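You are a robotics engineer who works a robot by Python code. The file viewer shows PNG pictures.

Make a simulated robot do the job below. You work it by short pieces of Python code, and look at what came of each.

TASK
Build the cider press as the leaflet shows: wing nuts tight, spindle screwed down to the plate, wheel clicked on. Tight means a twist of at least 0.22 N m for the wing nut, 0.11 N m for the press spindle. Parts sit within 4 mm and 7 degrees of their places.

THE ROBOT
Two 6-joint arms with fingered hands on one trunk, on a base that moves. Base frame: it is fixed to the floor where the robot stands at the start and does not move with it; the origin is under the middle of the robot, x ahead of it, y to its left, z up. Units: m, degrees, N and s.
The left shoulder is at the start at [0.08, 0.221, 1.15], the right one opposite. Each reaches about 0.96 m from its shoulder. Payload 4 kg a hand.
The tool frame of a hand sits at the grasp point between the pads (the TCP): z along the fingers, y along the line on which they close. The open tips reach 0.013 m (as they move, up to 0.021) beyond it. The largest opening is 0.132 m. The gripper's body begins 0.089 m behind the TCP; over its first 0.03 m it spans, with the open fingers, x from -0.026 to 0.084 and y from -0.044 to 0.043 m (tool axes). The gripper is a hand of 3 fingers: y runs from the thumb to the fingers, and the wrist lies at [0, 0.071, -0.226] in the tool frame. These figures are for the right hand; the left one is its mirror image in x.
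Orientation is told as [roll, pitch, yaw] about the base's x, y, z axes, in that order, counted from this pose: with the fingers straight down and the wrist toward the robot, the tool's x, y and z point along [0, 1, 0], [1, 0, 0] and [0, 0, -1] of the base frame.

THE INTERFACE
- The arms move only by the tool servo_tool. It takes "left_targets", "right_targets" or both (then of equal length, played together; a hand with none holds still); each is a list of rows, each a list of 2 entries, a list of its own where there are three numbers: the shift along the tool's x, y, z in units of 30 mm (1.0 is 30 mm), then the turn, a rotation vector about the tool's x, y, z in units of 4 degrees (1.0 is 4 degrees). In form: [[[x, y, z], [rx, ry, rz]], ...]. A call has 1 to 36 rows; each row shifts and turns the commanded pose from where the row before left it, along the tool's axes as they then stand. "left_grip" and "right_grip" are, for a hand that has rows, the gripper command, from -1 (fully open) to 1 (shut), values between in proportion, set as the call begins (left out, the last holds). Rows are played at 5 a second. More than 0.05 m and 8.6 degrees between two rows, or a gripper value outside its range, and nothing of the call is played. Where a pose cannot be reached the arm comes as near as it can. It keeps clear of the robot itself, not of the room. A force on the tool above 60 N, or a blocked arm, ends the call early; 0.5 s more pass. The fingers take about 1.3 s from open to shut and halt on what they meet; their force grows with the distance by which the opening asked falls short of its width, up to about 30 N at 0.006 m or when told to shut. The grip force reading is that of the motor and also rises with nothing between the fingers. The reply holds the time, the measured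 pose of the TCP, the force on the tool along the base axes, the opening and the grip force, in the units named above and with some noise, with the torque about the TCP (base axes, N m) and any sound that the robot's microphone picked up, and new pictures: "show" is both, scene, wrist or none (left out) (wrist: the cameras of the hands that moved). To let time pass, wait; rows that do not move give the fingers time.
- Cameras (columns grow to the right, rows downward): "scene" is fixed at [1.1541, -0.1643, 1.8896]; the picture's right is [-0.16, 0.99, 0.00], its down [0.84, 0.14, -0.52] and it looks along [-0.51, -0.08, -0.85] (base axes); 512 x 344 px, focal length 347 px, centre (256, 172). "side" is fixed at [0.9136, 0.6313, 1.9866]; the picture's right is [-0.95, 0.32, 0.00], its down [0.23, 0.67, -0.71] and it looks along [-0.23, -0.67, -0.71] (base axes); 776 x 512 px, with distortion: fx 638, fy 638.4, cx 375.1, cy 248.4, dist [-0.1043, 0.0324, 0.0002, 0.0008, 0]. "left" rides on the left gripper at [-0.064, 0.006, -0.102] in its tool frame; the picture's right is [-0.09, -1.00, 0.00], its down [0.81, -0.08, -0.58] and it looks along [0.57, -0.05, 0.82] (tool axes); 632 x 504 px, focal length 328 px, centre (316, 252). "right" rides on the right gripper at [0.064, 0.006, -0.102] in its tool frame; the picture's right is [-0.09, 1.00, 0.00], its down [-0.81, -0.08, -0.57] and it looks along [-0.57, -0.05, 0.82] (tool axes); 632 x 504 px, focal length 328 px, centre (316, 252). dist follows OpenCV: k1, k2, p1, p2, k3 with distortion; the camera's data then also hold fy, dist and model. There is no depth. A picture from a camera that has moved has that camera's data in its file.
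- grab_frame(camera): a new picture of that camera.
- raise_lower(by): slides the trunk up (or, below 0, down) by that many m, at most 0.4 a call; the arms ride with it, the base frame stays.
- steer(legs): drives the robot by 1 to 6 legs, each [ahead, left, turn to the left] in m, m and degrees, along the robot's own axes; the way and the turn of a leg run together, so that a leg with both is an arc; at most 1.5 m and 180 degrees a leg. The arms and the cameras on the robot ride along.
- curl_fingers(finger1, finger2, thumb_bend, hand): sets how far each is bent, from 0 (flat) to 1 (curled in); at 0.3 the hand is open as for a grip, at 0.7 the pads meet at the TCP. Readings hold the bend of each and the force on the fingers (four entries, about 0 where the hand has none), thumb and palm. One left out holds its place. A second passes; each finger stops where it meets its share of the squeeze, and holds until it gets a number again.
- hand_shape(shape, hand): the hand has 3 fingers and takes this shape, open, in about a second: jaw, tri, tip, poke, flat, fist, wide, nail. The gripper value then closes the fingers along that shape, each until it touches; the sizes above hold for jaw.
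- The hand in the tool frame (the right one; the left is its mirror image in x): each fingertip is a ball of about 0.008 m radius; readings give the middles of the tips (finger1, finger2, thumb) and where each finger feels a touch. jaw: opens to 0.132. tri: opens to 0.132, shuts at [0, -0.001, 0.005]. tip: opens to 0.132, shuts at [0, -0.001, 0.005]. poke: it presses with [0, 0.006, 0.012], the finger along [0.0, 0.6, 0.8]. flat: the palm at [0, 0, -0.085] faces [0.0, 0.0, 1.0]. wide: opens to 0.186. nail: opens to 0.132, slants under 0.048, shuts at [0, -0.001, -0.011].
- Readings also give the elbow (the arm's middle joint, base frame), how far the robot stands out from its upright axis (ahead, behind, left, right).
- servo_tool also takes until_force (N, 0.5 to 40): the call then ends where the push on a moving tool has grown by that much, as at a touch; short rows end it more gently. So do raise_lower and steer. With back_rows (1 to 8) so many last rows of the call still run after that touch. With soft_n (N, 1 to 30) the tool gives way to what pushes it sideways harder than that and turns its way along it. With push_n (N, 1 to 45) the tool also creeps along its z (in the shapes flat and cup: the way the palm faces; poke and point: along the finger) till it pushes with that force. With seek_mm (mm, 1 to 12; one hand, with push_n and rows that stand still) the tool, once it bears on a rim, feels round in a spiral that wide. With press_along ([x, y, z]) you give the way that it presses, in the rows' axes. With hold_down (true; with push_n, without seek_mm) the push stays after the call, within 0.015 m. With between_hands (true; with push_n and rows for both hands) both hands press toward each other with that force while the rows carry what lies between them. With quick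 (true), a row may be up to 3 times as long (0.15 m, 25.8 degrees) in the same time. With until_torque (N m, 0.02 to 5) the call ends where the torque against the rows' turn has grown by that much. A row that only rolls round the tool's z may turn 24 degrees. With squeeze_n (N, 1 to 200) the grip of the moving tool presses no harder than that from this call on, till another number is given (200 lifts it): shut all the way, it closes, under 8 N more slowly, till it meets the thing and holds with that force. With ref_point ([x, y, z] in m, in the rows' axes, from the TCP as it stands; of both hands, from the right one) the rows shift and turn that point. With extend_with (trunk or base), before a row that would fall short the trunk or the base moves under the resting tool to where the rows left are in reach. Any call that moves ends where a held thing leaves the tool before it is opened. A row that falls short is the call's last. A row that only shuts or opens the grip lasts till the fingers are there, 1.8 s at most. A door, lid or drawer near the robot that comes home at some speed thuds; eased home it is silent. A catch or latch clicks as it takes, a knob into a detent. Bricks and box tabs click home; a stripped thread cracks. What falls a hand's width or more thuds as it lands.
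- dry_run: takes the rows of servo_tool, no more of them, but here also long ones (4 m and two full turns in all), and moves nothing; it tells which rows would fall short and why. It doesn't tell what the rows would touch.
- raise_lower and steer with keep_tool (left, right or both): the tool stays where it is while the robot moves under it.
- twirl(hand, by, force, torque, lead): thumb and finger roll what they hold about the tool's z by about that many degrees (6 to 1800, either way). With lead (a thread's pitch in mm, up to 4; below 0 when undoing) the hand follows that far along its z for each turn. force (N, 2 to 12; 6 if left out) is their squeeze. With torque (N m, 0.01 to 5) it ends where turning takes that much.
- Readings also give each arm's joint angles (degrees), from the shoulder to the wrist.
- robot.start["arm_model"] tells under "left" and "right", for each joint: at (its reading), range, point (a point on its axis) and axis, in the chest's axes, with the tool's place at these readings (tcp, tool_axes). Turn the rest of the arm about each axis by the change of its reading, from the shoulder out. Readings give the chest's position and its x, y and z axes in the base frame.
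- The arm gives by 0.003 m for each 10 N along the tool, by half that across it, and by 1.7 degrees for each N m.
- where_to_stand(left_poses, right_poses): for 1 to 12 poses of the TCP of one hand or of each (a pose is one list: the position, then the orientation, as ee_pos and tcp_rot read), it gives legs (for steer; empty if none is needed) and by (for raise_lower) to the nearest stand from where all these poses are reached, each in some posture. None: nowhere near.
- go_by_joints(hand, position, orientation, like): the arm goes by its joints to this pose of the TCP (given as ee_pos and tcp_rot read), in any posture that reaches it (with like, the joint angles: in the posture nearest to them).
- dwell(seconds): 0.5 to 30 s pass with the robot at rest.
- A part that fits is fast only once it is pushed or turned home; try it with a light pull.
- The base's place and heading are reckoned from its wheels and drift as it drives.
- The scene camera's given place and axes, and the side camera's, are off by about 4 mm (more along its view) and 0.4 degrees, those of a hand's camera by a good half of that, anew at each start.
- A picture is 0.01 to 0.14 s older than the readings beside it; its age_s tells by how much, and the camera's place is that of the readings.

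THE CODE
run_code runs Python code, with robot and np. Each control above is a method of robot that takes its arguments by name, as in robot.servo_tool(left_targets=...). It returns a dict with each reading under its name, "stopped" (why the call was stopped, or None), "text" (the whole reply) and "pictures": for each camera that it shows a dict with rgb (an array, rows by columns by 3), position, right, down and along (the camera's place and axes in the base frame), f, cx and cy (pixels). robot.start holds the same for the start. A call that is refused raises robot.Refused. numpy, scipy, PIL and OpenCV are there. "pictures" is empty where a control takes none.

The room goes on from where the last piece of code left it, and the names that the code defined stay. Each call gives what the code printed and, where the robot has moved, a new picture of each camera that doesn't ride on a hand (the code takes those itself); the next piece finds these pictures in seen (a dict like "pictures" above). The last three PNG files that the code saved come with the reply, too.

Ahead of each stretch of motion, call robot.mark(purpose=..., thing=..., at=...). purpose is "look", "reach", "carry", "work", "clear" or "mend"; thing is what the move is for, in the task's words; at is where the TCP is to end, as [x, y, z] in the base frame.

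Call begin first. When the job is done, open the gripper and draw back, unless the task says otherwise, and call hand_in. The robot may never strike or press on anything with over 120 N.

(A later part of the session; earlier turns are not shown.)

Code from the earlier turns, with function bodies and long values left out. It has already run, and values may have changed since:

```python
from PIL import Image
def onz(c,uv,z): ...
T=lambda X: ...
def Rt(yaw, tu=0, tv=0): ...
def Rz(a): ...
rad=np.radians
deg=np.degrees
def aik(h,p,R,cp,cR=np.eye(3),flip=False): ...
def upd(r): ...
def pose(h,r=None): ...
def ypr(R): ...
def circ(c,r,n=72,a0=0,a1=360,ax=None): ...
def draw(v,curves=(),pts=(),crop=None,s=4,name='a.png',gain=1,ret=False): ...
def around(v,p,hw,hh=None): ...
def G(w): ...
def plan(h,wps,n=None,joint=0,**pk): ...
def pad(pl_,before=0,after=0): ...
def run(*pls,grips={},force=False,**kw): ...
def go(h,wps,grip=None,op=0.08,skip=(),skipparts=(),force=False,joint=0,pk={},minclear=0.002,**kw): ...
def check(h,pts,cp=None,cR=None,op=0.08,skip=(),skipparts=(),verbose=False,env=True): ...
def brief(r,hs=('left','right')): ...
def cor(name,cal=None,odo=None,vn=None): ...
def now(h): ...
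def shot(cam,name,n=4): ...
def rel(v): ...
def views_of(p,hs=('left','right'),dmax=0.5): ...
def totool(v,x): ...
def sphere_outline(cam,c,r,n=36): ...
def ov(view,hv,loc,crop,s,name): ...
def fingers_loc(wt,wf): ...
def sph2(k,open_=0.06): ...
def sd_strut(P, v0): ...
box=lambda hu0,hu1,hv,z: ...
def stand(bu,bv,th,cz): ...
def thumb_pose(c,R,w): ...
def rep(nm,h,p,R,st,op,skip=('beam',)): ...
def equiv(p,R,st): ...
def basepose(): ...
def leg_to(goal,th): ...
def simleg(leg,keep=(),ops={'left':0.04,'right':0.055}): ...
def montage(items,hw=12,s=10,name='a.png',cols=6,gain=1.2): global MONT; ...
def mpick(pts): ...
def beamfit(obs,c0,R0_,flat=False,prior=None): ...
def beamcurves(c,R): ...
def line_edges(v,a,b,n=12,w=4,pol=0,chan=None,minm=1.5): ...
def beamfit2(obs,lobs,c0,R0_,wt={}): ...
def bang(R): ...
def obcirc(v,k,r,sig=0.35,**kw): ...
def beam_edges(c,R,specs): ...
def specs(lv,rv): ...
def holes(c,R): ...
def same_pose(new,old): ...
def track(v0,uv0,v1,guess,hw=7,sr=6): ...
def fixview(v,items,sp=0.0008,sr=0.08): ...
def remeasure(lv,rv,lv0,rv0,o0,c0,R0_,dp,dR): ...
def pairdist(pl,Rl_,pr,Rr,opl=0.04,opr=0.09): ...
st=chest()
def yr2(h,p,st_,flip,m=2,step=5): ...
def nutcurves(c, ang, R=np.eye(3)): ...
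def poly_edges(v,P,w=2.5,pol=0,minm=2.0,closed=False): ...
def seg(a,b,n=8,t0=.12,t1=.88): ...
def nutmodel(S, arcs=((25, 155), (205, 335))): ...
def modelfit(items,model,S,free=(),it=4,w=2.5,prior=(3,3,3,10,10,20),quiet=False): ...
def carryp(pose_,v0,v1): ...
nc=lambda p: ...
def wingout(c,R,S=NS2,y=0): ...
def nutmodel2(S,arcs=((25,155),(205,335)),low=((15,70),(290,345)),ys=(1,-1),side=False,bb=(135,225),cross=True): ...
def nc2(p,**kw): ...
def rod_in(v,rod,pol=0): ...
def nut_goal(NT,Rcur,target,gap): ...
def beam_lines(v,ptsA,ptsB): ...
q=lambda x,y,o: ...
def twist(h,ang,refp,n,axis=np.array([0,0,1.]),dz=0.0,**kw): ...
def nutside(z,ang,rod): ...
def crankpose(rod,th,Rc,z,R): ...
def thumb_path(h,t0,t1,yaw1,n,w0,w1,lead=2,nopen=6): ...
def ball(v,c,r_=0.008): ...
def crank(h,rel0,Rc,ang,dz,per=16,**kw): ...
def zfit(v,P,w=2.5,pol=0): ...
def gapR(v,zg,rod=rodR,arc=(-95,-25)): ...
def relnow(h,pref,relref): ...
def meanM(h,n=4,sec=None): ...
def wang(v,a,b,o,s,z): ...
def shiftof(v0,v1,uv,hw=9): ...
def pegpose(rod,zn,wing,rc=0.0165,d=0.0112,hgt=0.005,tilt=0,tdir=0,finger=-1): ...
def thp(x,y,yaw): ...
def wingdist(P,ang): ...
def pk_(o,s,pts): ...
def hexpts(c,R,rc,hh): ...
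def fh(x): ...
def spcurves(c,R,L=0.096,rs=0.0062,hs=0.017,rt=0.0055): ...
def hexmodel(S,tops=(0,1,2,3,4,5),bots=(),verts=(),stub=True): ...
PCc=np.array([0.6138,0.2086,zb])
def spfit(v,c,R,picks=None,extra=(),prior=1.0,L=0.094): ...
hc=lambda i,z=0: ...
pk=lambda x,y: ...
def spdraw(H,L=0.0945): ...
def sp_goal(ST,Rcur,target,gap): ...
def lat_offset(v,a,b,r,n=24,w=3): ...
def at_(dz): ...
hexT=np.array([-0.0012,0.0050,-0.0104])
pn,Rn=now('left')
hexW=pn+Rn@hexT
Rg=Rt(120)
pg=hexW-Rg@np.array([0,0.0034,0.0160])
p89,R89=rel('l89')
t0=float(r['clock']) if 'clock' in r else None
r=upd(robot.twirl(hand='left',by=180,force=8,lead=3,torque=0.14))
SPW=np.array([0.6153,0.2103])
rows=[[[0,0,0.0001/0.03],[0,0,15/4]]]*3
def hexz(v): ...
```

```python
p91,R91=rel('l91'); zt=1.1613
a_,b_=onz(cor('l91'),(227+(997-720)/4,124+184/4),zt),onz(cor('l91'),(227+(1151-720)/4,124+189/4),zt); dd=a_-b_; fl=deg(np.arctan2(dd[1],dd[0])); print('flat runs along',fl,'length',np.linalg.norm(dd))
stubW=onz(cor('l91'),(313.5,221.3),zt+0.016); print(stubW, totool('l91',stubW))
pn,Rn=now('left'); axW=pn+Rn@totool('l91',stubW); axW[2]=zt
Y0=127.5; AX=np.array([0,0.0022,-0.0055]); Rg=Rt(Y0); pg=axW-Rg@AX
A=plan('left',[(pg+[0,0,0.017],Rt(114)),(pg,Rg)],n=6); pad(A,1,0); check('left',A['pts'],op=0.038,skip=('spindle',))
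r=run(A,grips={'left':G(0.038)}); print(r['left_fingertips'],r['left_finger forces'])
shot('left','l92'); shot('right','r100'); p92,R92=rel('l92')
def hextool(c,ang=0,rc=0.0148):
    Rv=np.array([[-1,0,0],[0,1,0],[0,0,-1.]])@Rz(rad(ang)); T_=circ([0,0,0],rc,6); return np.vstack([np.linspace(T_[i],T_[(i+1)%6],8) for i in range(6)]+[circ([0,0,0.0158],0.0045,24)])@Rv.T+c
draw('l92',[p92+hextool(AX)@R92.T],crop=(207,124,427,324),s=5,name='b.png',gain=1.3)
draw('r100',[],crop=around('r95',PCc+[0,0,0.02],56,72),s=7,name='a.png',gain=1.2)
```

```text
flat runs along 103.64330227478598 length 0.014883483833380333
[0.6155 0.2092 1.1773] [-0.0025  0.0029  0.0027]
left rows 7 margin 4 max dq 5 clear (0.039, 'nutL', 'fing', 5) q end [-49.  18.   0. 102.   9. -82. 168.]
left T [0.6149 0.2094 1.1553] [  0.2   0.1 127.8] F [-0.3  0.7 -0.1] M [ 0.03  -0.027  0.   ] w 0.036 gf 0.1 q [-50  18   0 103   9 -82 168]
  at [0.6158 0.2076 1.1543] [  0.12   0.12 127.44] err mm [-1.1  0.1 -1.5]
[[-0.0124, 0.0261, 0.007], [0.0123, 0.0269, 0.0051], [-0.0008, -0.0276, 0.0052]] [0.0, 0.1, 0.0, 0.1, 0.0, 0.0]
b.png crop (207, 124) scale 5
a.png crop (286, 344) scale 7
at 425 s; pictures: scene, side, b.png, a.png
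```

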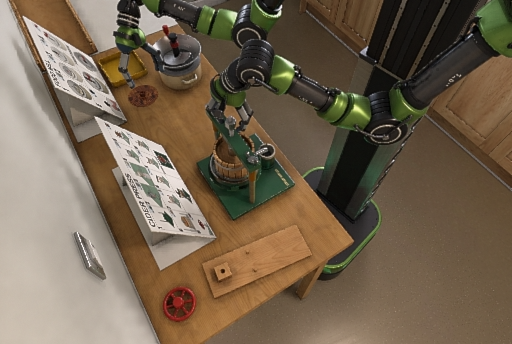

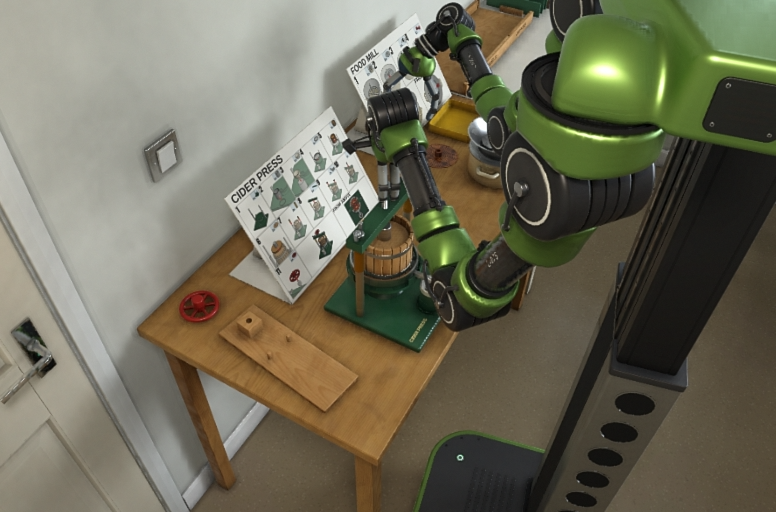

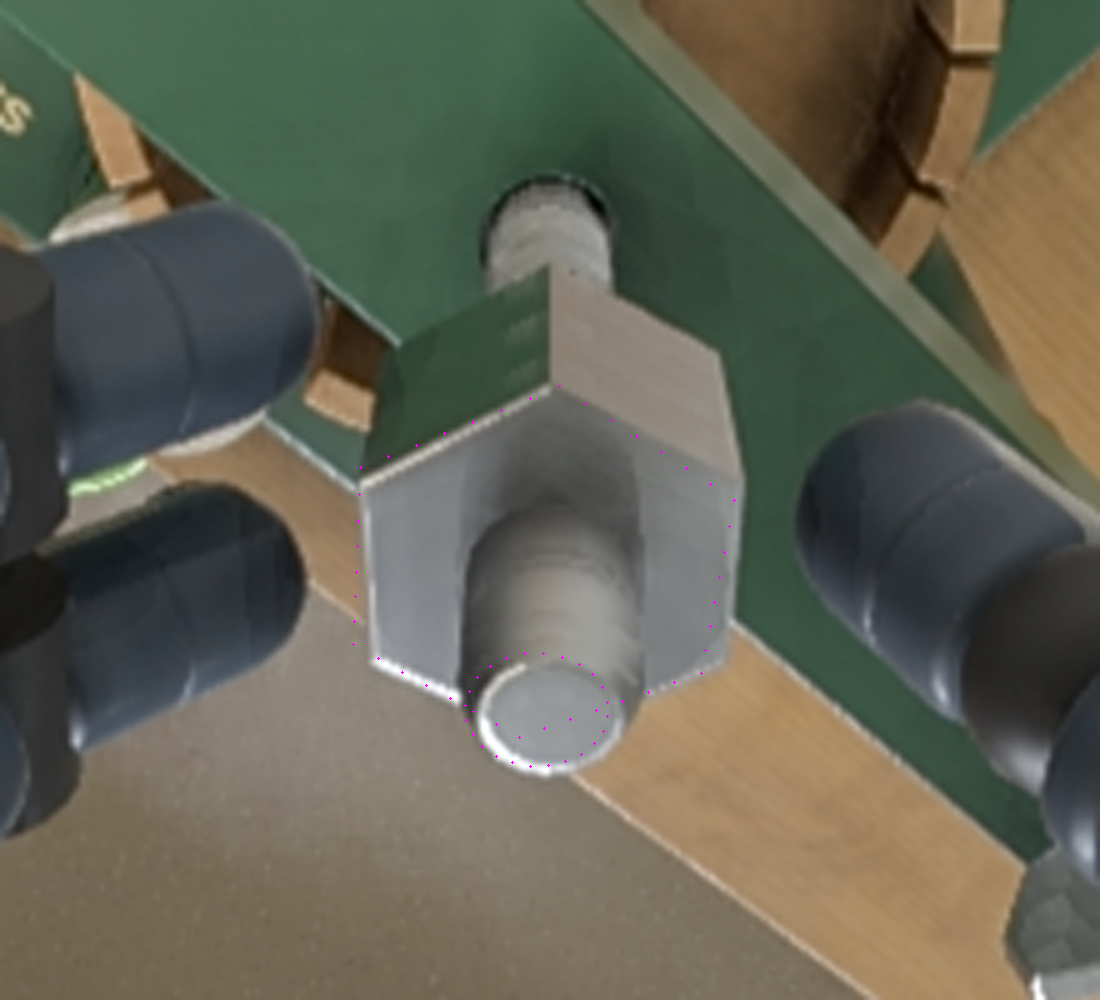

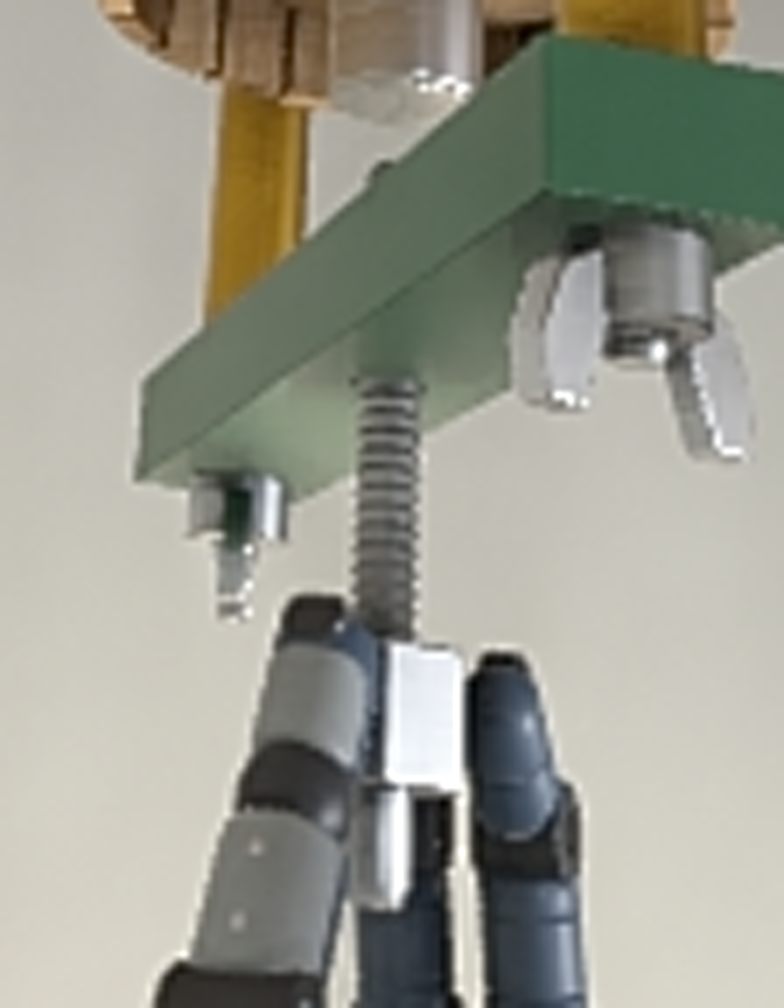

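```python
REF=[0.0002,0.0020,0.0045]
def roll_rows(ang,prof,dz=0.0,dxy=(0,0),lead=1):
    prof=np.array(prof,float); prof/=prof.sum()
    return [[[0,0,0],[0,0,0]]]*lead+[[[float(dxy[0]*s/0.03),float(dxy[1]*s/0.03),float(dz*s/0.03)],[0,0,float(ang*s/4)]] for s in prof]
def stroke(ang=61,prof=(8,14,16,14,8),tq=0.12,quiet=False):
    r=upd(robot.servo_tool(left_targets=roll_rows(ang,prof,dz=0.003*ang/360),left_grip=G(0.018),squeeze_n=14,ref_point=REF,until_torque=tq))
    if not quiet or r['stopped']: brief(r,('left',)); print('  ',r['left_finger forces'],r['left_fingertips'])
    return r
def back(ang=61,prof=(12,20,18,10),quiet=False,dxy=(0,0),dz=0.0):
    r=upd(robot.servo_tool(left_targets=roll_rows(-ang,prof,dxy=dxy,dz=dz),left_grip=G(0.038),ref_point=REF))
    if not quiet or r['stopped']: brief(r,('left',)); print('  ',r['left_finger forces'])
    return r
c0_=r['clock']
r=stroke(67); shot('left','l93')
if not r['stopped']:
    r=back(61); shot('left','l94'); print('cycle s',r['clock']-c0_)
    Image.fromarray(np.hstack([draw(v,[rel(v)[0]+hextool(AX)@rel(v)[1].T],crop=(237,144,397,304),s=4,ret=True,gain=1.3) for v in ('l93','l94')])).save('b.png')
```

```text
left T [0.6137 0.2078 1.1551] [ 0.  -0.3 60.8] F [0.3 0.9 0.8] M [ 0.05  -0.004  0.04 ] w 0.0215 gf 14.3 q [ -44   26    0   90   42 -108  110]
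   [8.1, 6.7, 0.0, 0.1, 12.7, 0.1] [[-0.0121, 0.0191, 0.006], [0.0123, 0.0186, 0.0046], [-0.0007, -0.0192, 0.0042]]
left T [0.617  0.2085 1.1543] [ -0.1   0.4 121.7] F [ 0.2 -0.3 -0.3] M [-0.007 -0.007 -0.01 ] w 0.0382 gf 0.1 q [-49  18   0 102  13 -82 162]
   [0.0, 0.1, 0.0, 0.0, 0.0, 0.0]
cycle s 4.7999999999999545
at 429 s; pictures: scene, side, b.png
```

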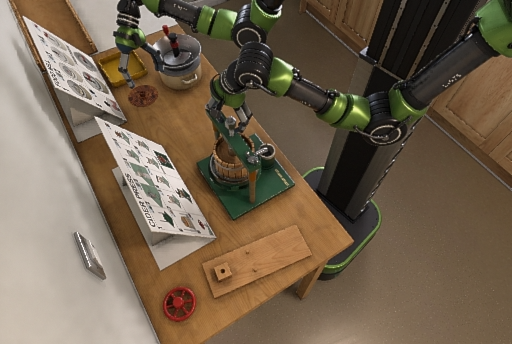

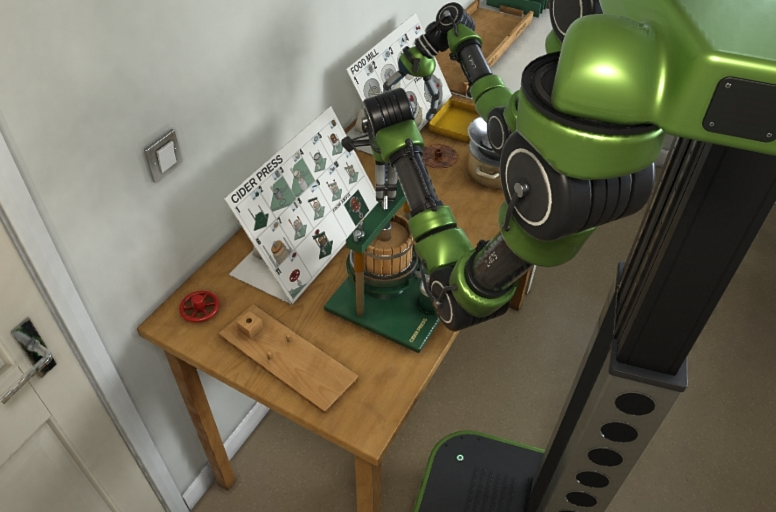

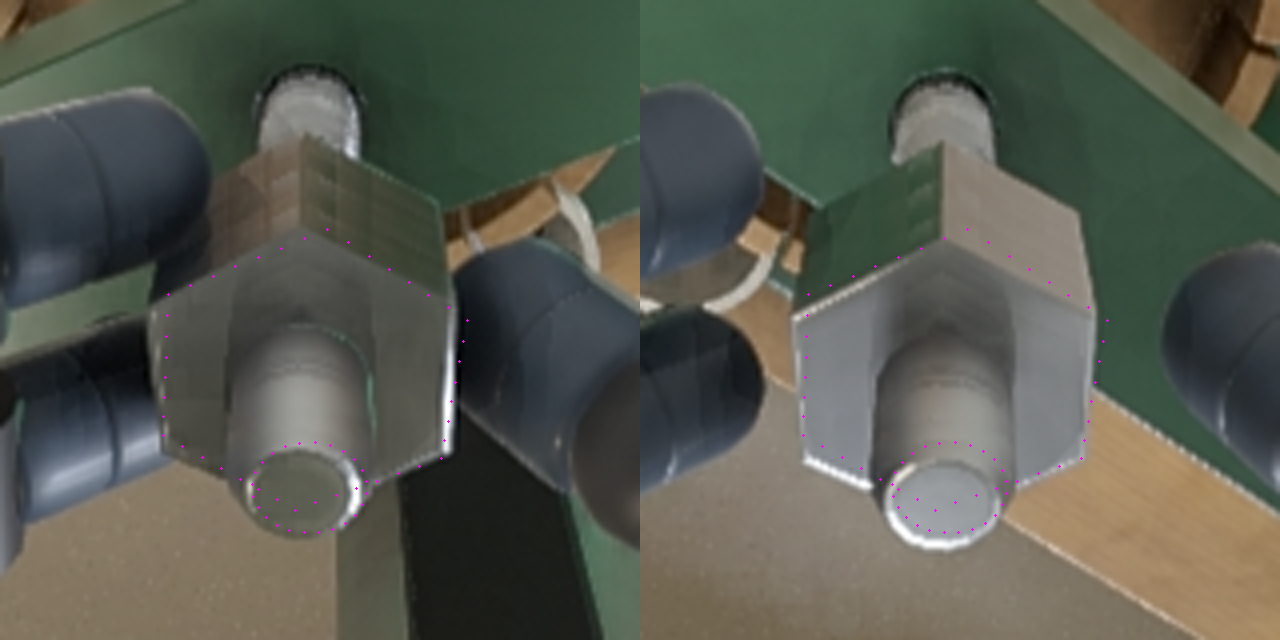

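```python
def back(ang=61.5,prof=(6,20,22,13),quiet=False,dxy=(0,0),dz=0.0):
    r=upd(robot.servo_tool(left_targets=roll_rows(-ang,prof,dxy=dxy,dz=dz,lead=0),left_grip=G(0.038),ref_point=REF))
    if not quiet or r['stopped']: brief(r,('left',)); print('  ',r['left_finger forces'])
    return r
def cycles(n,ang=61.5):
    for i in range(n):
        r=stroke(ang,prof=(12,18,18,12),quiet=True); p,R=pose('left',r)
        print(i,'yaw',ypr(R)[2],'z',p[2],'F',T(r['left_contact_force']).round(1),'Mz',T(r['left_moment'])[2].round(3),r['left_finger forces'][:2],r['left_finger forces'][4],r.get('sound',''))
        if r['stopped']: return r
        r=back(ang,quiet=True)
        if r['stopped']: return r
    return r
c0_=r['clock']; r=cycles(7); print('s per cycle',(r['clock']-c0_)/7); brief(r,('left',))
shot('left','l95'); shot('right','r101'); print(hexz('r101'))
draw('l95',[rel('l95')[0]+hextool(AX)@rel('l95')[1].T],crop=(237,144,397,304),s=5,name='b.png',gain=1.3)
draw('r101',[],crop=around('r95',PCc+[0,0,0.02],56,72),s=7,name='a.png',gain=1.2)
```

```text
0 yaw 60.1 z 1.1536 F [2.7 0.6 0.7] Mz 0.02 [7.2, 5.3] 10.3 
1 yaw 60.5 z 1.1514 F [ 1.3 -2.   0.6] Mz 0.03 [7.6, 5.7] 13.0 
2 yaw 60.1 z 1.1517 F [-0.1 -0.   0.5] Mz 0.01 [5.8, 6.5] 11.9 
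3 yaw 60.1 z 1.1502 F [ 2.3 -2.1  1.5] Mz 0.03 [5.8, 4.5] 9.4 
4 yaw 60.2 z 1.1511 F [ 1.1 -2.4 -0.1] Mz 0.0 [6.4, 6.8] 12.5 
5 yaw 60.4 z 1.1484 F [ 0.8 -0.7  0.4] Mz 0.02 [6.5, 6.0] 12.2 
6 yaw 60.0 z 1.1483 F [2.1 0.1 1.9] Mz 0.02 [8.3, 6.2] 11.8 
s per cycle 3.6571428571428606
left T [0.616  0.2077 1.1482] [  0.1   0.  121.4] F [-0.1 -0.2  0.1] M [ 0.056  0.003 -0.01 ] w 0.0376 gf 0.1 q [-49  18   0 102  14 -82 162]
(np.float64(1.13702), np.float64(1.13666))
b.png crop (237, 144) scale 5
a.png crop (286, 344) scale 7
at 455 s; pictures: scene, side, b.png, a.png
```

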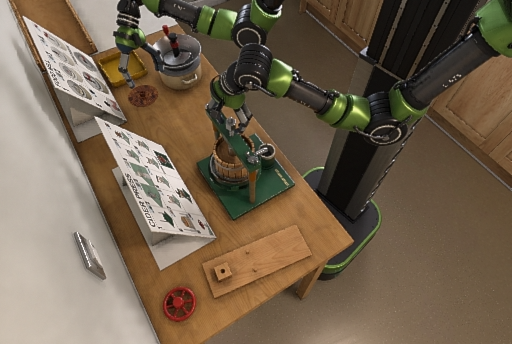

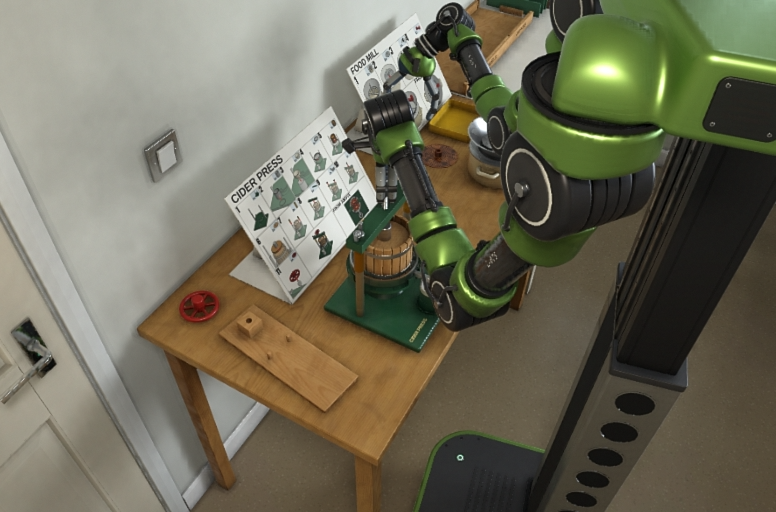

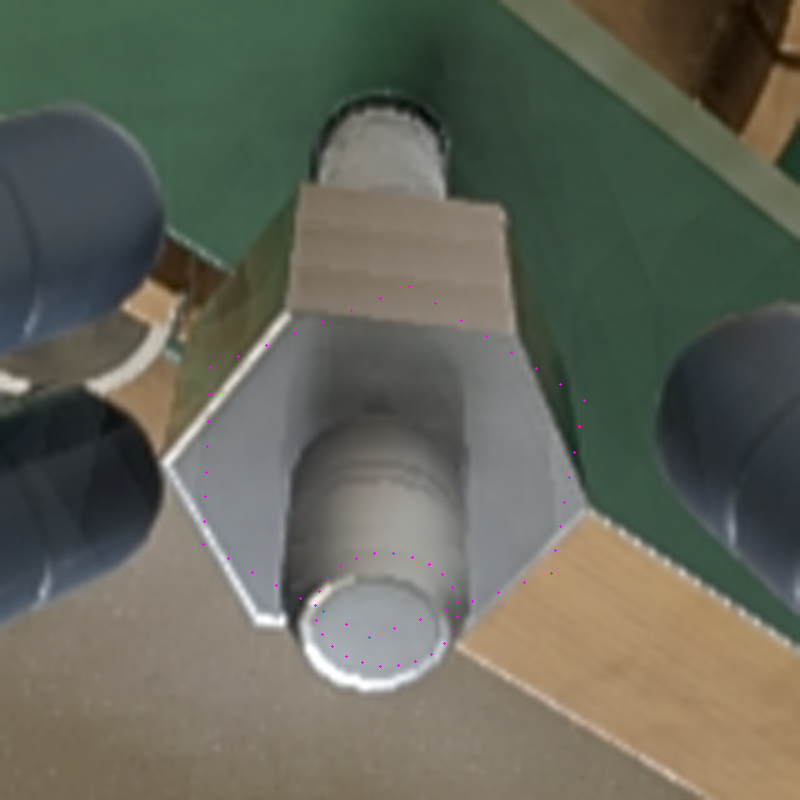

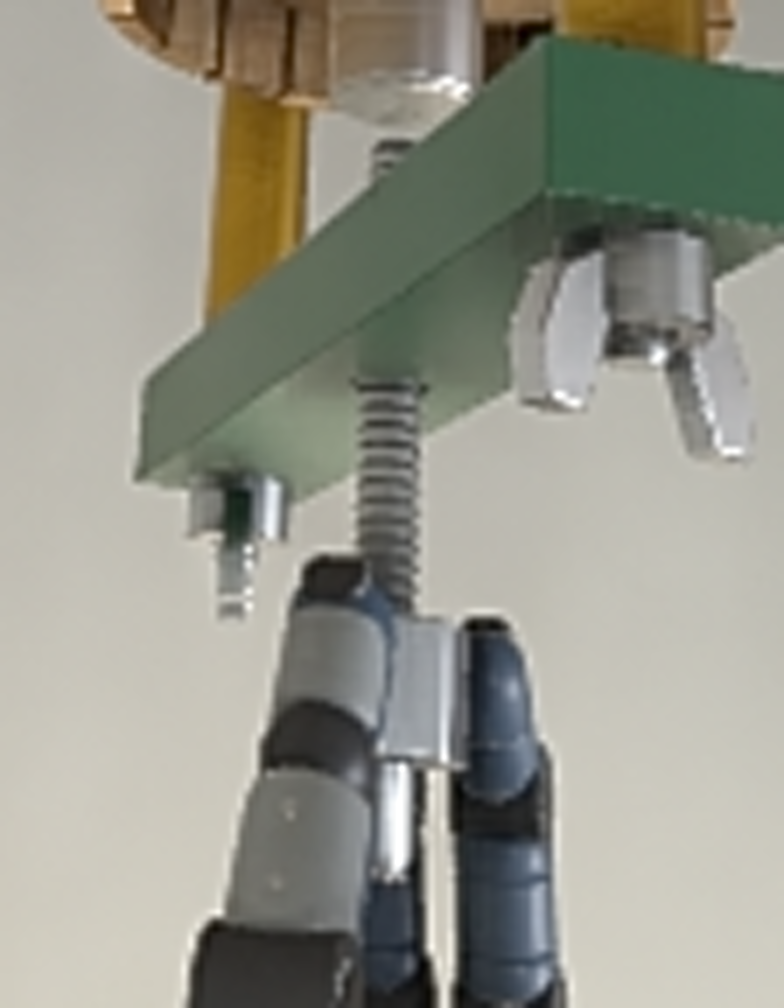

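```python
ZT=1.1505
def cycles2(n,first=None,ang=72):
    global ZT
    for i in range(n):
        a=first if (i==0 and first) else ang
        r=stroke(a,prof=(13,22,23,14),quiet=True); p,R=pose('left',r); ZT-=0.003*(a-3)/360
        print(i,'yaw',ypr(R)[2],'p',p.round(4),'F',T(r['left_contact_force']).round(1),'Mz',T(r['left_moment'])[2].round(3),r['left_finger forces'][:2],r['left_finger forces'][4])
        if r['stopped']: return r
        r=back(ang,prof=(8,23,24,17),quiet=True,dz=float(np.clip(0.6*(p[2]-ZT),-0.0015,0.001)))
        if r['stopped']: return r
    return r
c0_=r['clock']; r=cycles2(9,first=66.4); print('s per cycle',(r['clock']-c0_)/9); brief(r,('left',))
shot('left','l96'); shot('right','r102')
draw('l96',[rel('l96')[0]+hextool(AX)@rel('l96')[1].T],crop=(237,144,397,304),s=5,name='b.png',gain=1.3)
draw('r102',[],crop=(316,346,368,396),s=18,name='a.png',gain=1.2)
```

```text
0 yaw 55.6 p [0.6126 0.2091 1.1478] F [-0.4  0.9 -0.2] Mz 0.03 [6.8, 6.0] 11.1
1 yaw 55.3 p [0.6143 0.2089 1.1482] F [ 0.7 -0.1  0.5] Mz 0.0 [5.6, 6.9] 10.6
2 yaw 55.3 p [0.6146 0.209  1.1487] F [ 0.7 -0.1  0.2] Mz 0.01 [5.7, 4.5] 9.3
3 yaw 55.1 p [0.6134 0.2085 1.1486] F [3.  2.6 0. ] Mz 0.01 [7.8, 6.9] 10.6
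4 yaw 55.1 p [0.6136 0.2098 1.1465] F [ 5.3  0.3 -0.2] Mz 0.01 [7.6, 6.4] 10.3
5 yaw 55.5 p [0.6126 0.2086 1.1476] F [-0.7 -0.2  0. ] Mz 0.03 [6.9, 6.1] 11.9
6 yaw 55.0 p [0.6139 0.2087 1.1466] F [ 2.5 -1.7  1. ] Mz -0.01 [7.4, 6.1] 11.8
7 yaw 55.3 p [0.6129 0.2084 1.1468] F [ 0.4  0.  -0.8] Mz 0.03 [7.0, 6.3] 11.9
8 yaw 55.0 p [0.6136 0.2087 1.1447] F [ 4.   2.3 -0.9] Mz 0.02 [8.0, 7.9] 11.2
s per cycle 3.744444444444443
left T [0.6145 0.2076 1.1473] [  0.1   0.2 127.3] F [ 0.  -0.3  0.8] M [ 0.002 -0.028  0.   ] w 0.0368 gf 0.0 q [-50  17   0 102  10 -80 167]
b.png crop (237, 144) scale 5
a.png crop (316, 346) scale 18
at 489 s; pictures: scene, side, b.png, a.png
```

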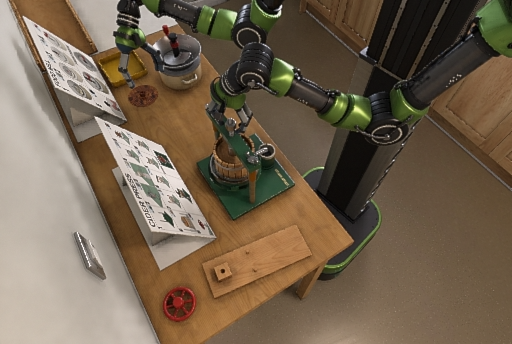

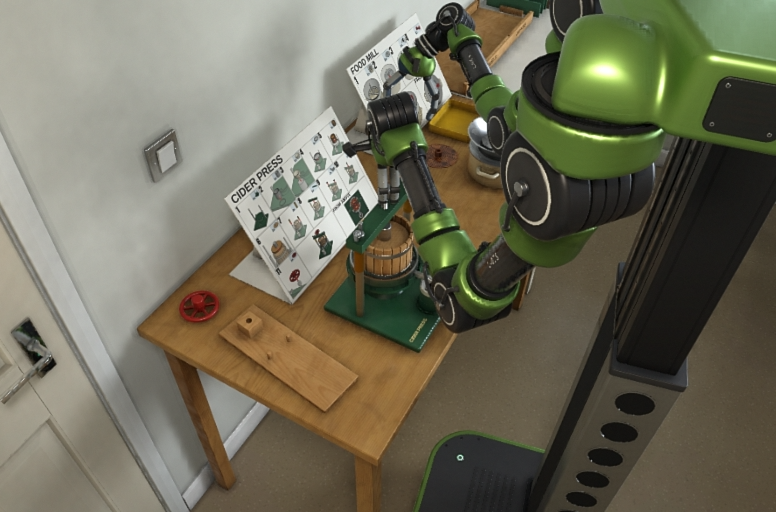

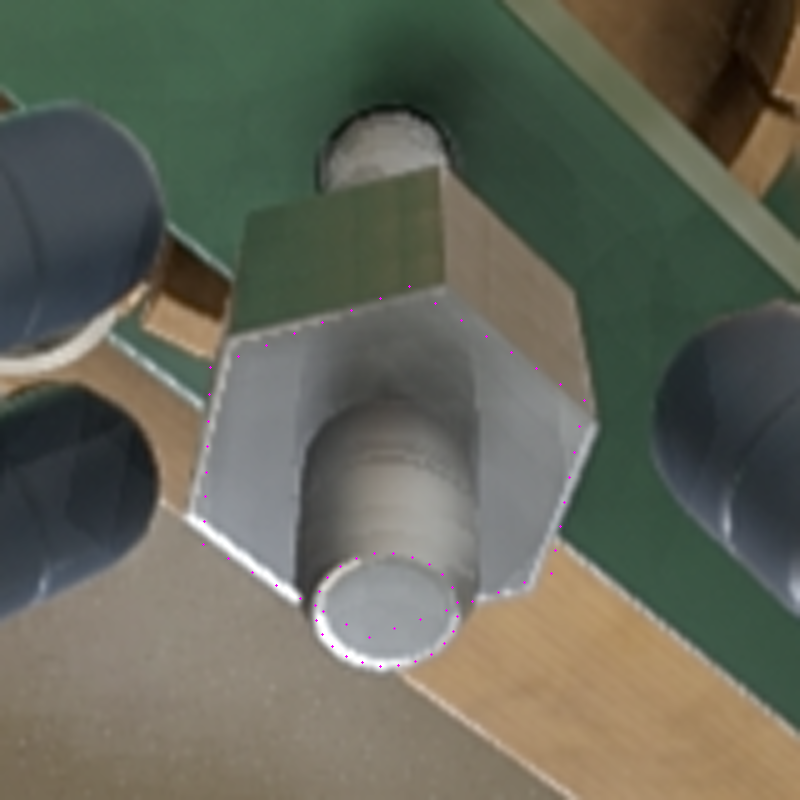

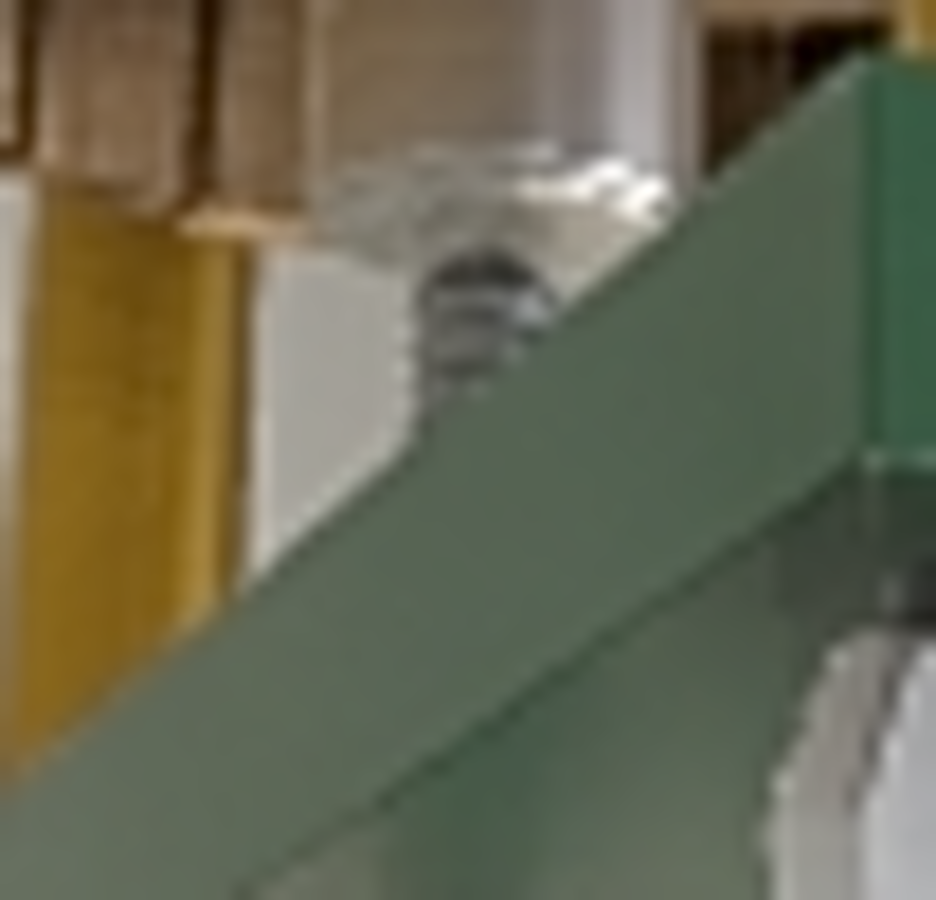

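```python
r=cycles2(4); brief(r,('left',))
shot('left','l97'); shot('right','r103')
draw('l97',[rel('l97')[0]+hextool(AX)@rel('l97')[1].T],crop=(237,144,397,304),s=5,name='b.png',gain=1.3)
draw('r103',[],crop=(316,346,368,396),s=18,name='a.png',gain=1.2)
```

```text
0 yaw 55.3 p [0.6129 0.2089 1.1437] F [0.3 1.2 0.1] Mz 0.04 [7.6, 5.4] 11.0
1 yaw 55.0 p [0.6135 0.2079 1.1444] F [ 3.1  0.3 -1.1] Mz 0.04 [7.7, 5.7] 10.7
2 yaw 55.1 p [0.6139 0.2085 1.1439] F [0.6 2.9 1.7] Mz 0.0 [7.2, 8.7] 11.7
3 yaw 55.1 p [0.6147 0.2092 1.1433] F [2.3 2.8 0.7] Mz 0.03 [7.9, 6.4] 10.3
left T [0.6163 0.2089 1.1446] [ -0.2   0.1 127.3] F [ 0.2 -0.2  0.2] M [ 0.012  0.029 -0.01 ] w 0.0372 gf 0.0 q [-50  17   0 102   9 -80 167]
b.png crop (237, 144) scale 5
a.png crop (316, 346) scale 18
at 503 s; pictures: scene, side, b.png, a.png
```

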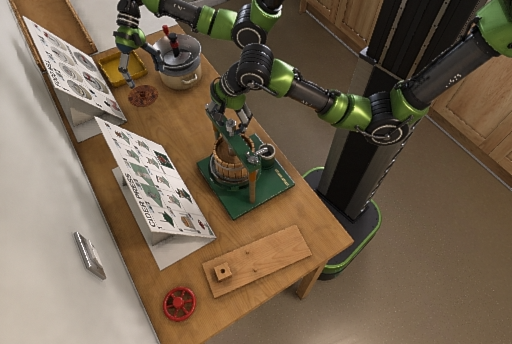

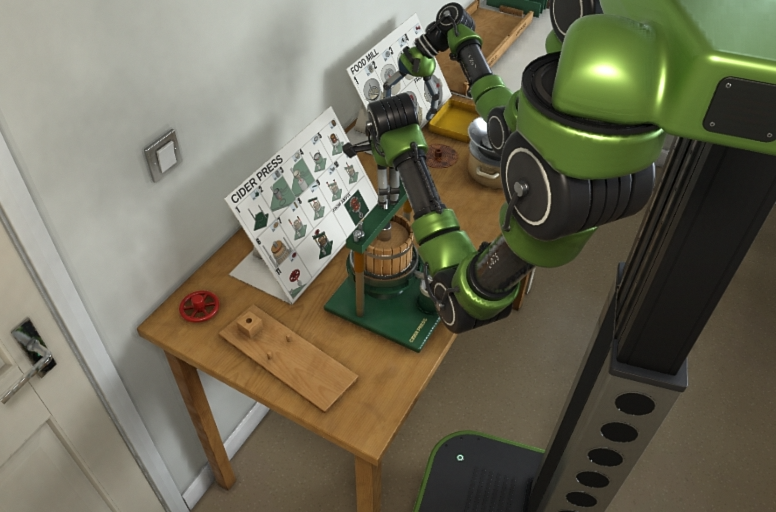

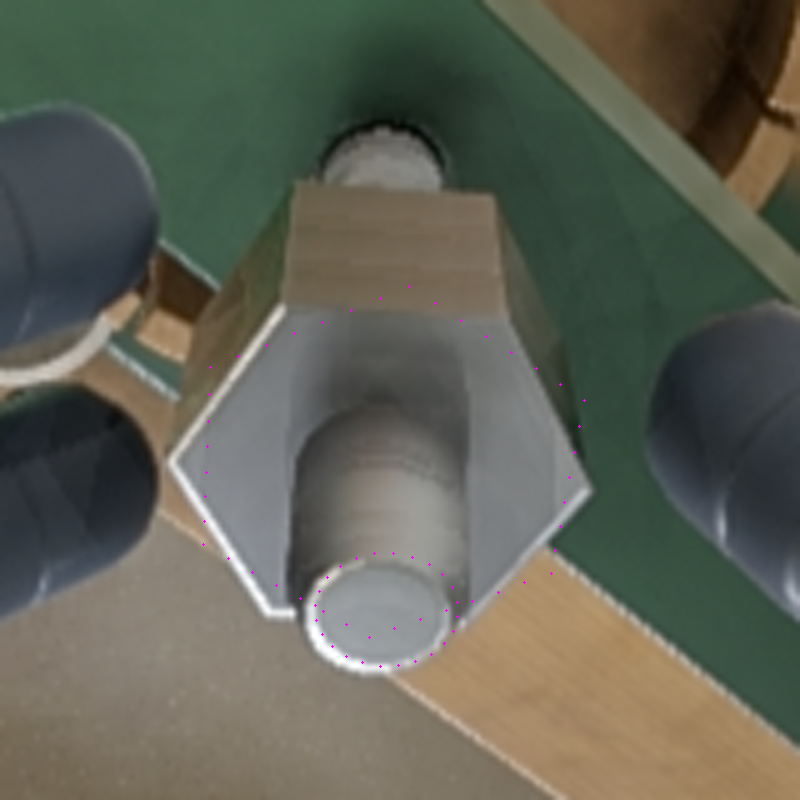

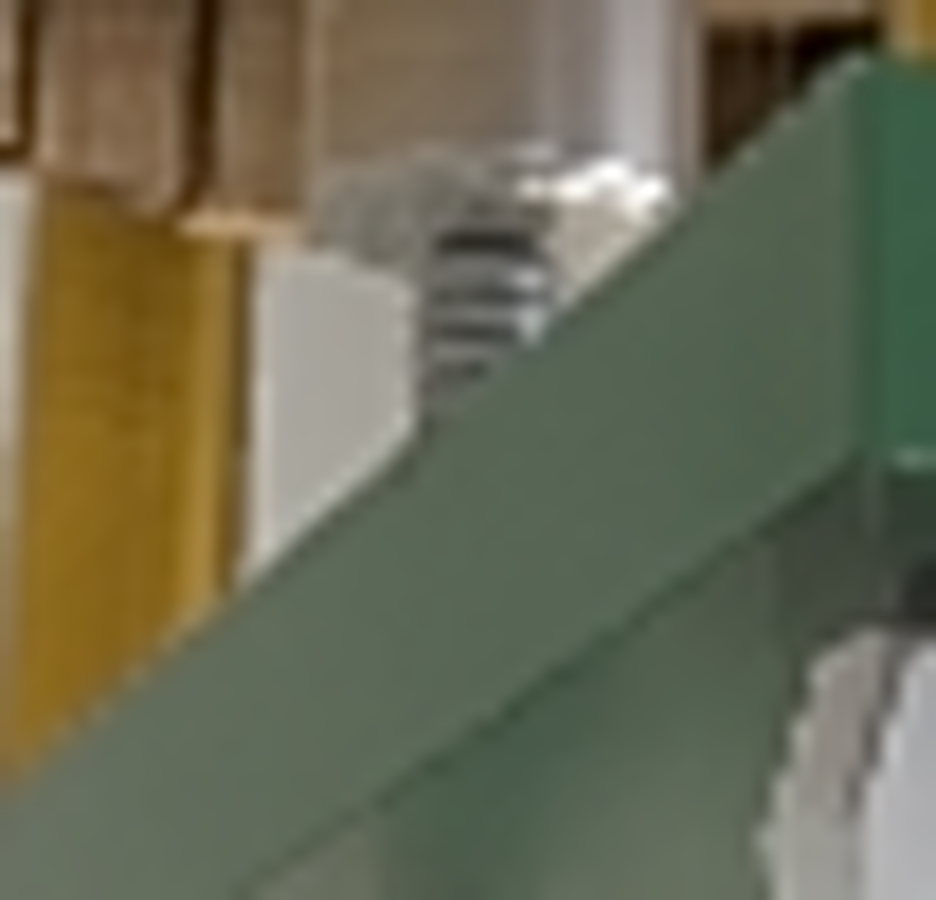

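```python
def slow_stroke(ang=72,n=14,tq=0.15,lead=2):
    r=upd(robot.servo_tool(left_targets=roll_rows(ang,[1]*n,dz=0.003*ang/360,lead=lead),left_grip=G(0.016),squeeze_n=20,ref_point=REF,until_torque=tq))
    brief(r,('left',)); print('  ',r['left_finger forces']); return r
for i in range(5):
    r=slow_stroke()
    if r['stopped'] or T(r['left_moment'])[2]>0.09: break
    r=back(72,prof=(8,23,24,17),quiet=True)
shot('left','l98'); shot('right','r104')
draw('l98',[],crop=(217,134,417,314),s=5,name='b.png',gain=1.3)
draw('r104',[],crop=(316,346,368,396),s=18,name='a.png',gain=1.2)
```

```text
STOPPED: stopped in row 9 (left hand): the torque grew by the amount asked; the commanded pose is now the measured one
left T [0.6157 0.2078 1.1425] [-0.2 -0.2 95.8] F [ 0.5 -0.5  0.2] M [ 0.028  0.002 -0.02 ] w 0.0239 gf 20.2 q [-46  20   0  98  29 -89 137]
   [9.0, 10.0, 0.0, 0.0, 17.9, 0.0]
b.png crop (217, 134) scale 5
a.png crop (316, 346) scale 18
at 506 s; pictures: scene, side, b.png, a.png
```

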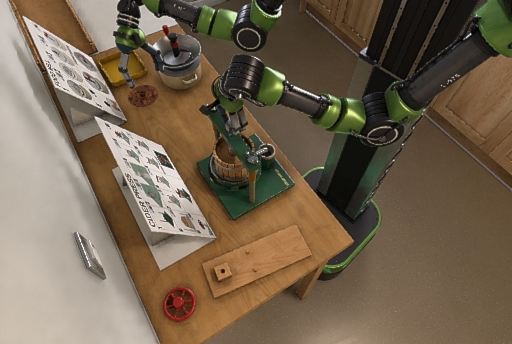

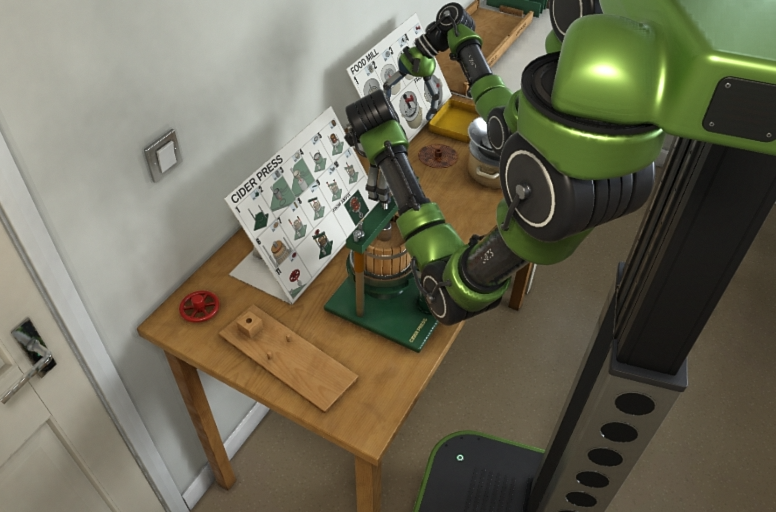

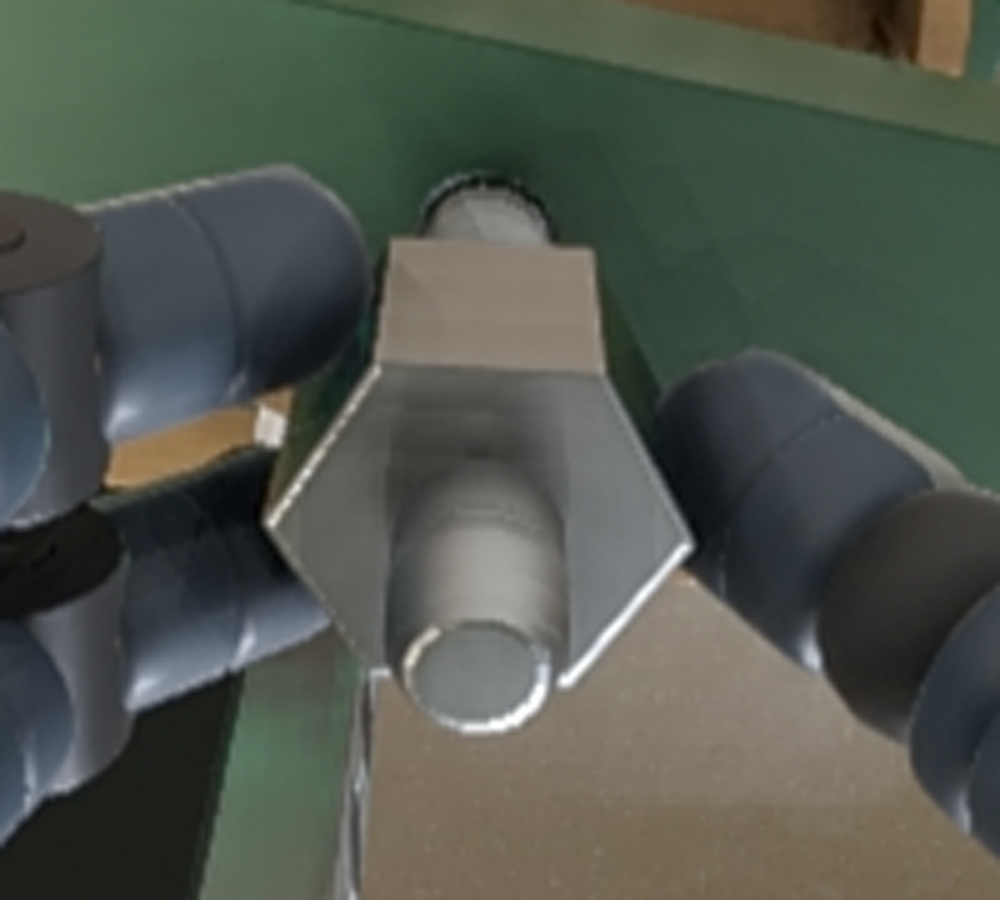

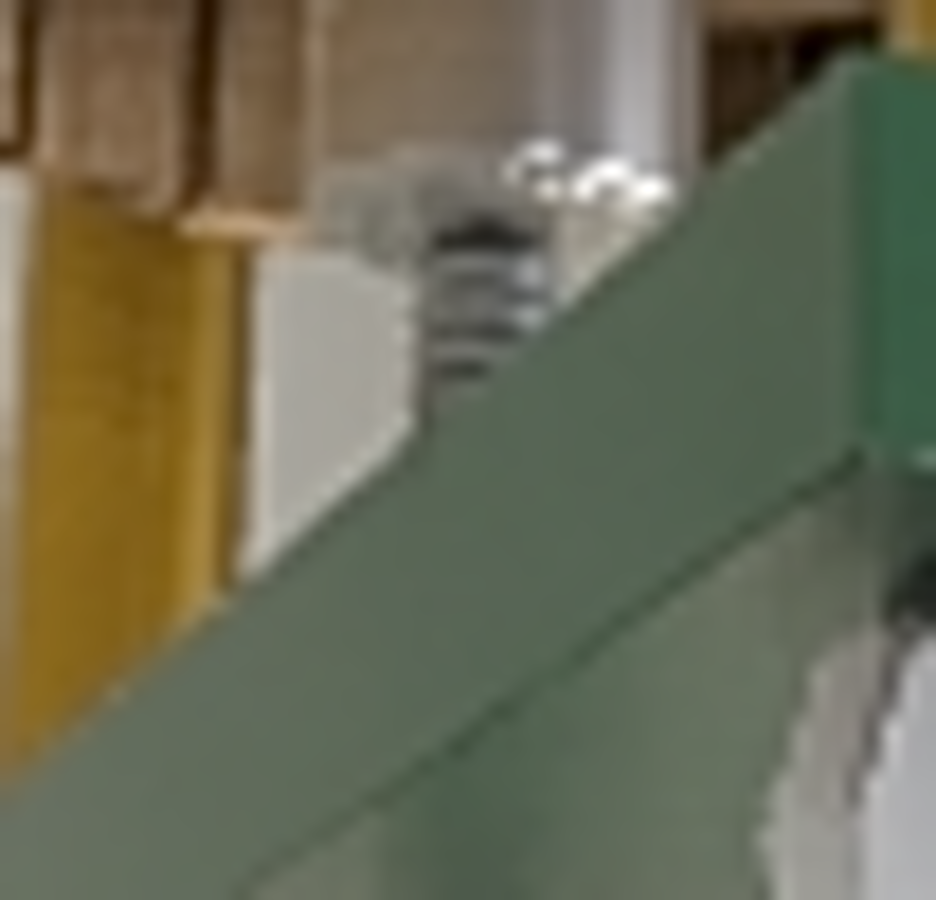

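```python
r=twist('left',15,REF,15,until_torque=0.17)
shot('left','l99')
```

```text
STOPPED: stopped in row 4 (left hand): the torque grew by the amount asked; the commanded pose is now the measured one
left T [0.6155 0.2078 1.1425] [-0.3 -0.2 93.3] F [ 0.8 -0.6 -0.5] M [ 0.05  -0.004  0.09 ] w 0.0239 gf 19.8 q [-46  20   0  97  30 -90 135]
[8.5, 10.9, 0.1, 0.1, 18.2, 0.0]
at 507 s; pictures: scene, side
```

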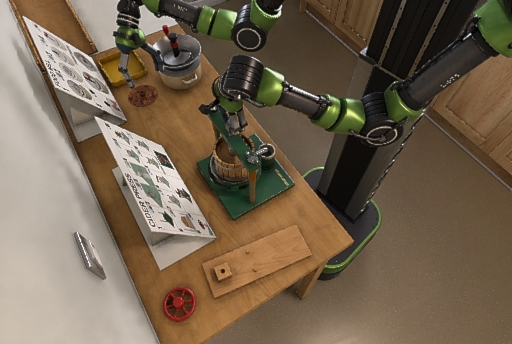

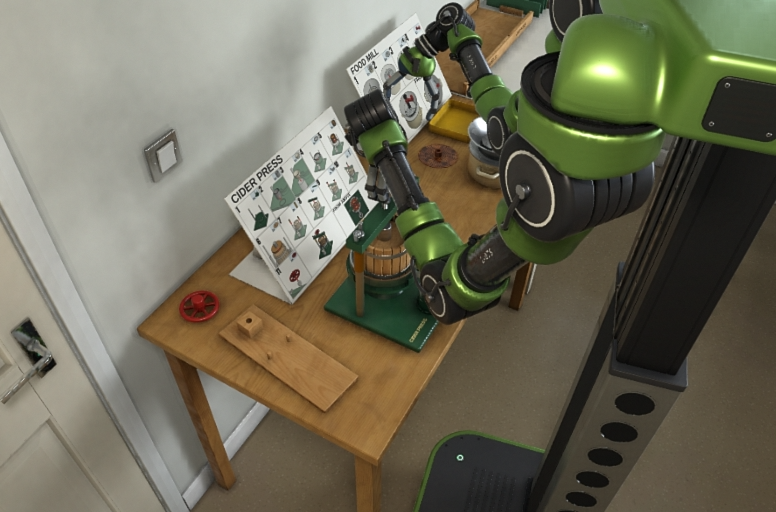

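```python
wc=np.array([0.9615,0.4724,0.855])
print(views_of(wc,dmax=0.7))
shot('side','s99'); shot('scene','c99')
ims=[draw(v,[],crop=around(v,wc,hw),s=s,ret=True,gain=1.2) for v,hw,s in (('s99',32,10),('c99',20,16))]
Image.fromarray(np.hstack([i[:640,:640] for i in ims])).save('a.png')
ims=[draw(v,[],crop=around(v,wc,hw),s=s,ret=True,gain=1.2) for v,hw,s in (('r48',40,8),('r53',40,8))]
Image.fromarray(np.hstack([np.pad(i,((0,640),(0,640),(0,0)))[:640,:640] for i in ims])).save('b.png')
```

```text
[('r1', [116.0, 351.0], 0.66), ('r2', [161.0, 407.0], 0.63), ('r6', [149.0, 426.0], 0.6), ('l16', [570.0, 11.0], 0.39), ('r37', [40.0, 262.0], 0.55), ('r38', [40.0, 262.0], 0.55), ('r39', [40.0, 262.0], 0.55), ('r40', [40.0, 262.0], 0.55), ('r41', [40.0, 262.0], 0.55), ('r42', [39.0, 262.0], 0.55), ('r43', [39.0, 262.0], 0.55), ('r44', [40.0, 262.0], 0.55), ('r45', [39.0, 263.0], 0.55), ('r46', [38.0, 265.0], 0.55), ('r48', [344.0, 431.0], 0.59), ('r49', [351.0, 435.0], 0.56), ('r50', [352.0, 438.0], 0.56), ('r51', [349.0, 456.0], 0.55), ('r53', [375.0, 378.0], 0.58), ('r54', [377.0, 387.0], 0.57), ('r55', [377.0, 388.0], 0.57), ('r56', [377.0, 388.0], 0.57), ('r57', [370.0, 372.0], 0.61), ('r59', [118.0, 169.0], 0.53), ('r60', [110.0, 172.0], 0.52), ('r61', [110.0, 176.0], 0.52), ('r62', [102.0, 189.0], 0.51), ('r63', [105.0, 190.0], 0.51), ('r64', [105.0, 190.0], 0.51)]
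at 507 s; pictures: a.png, b.png
```

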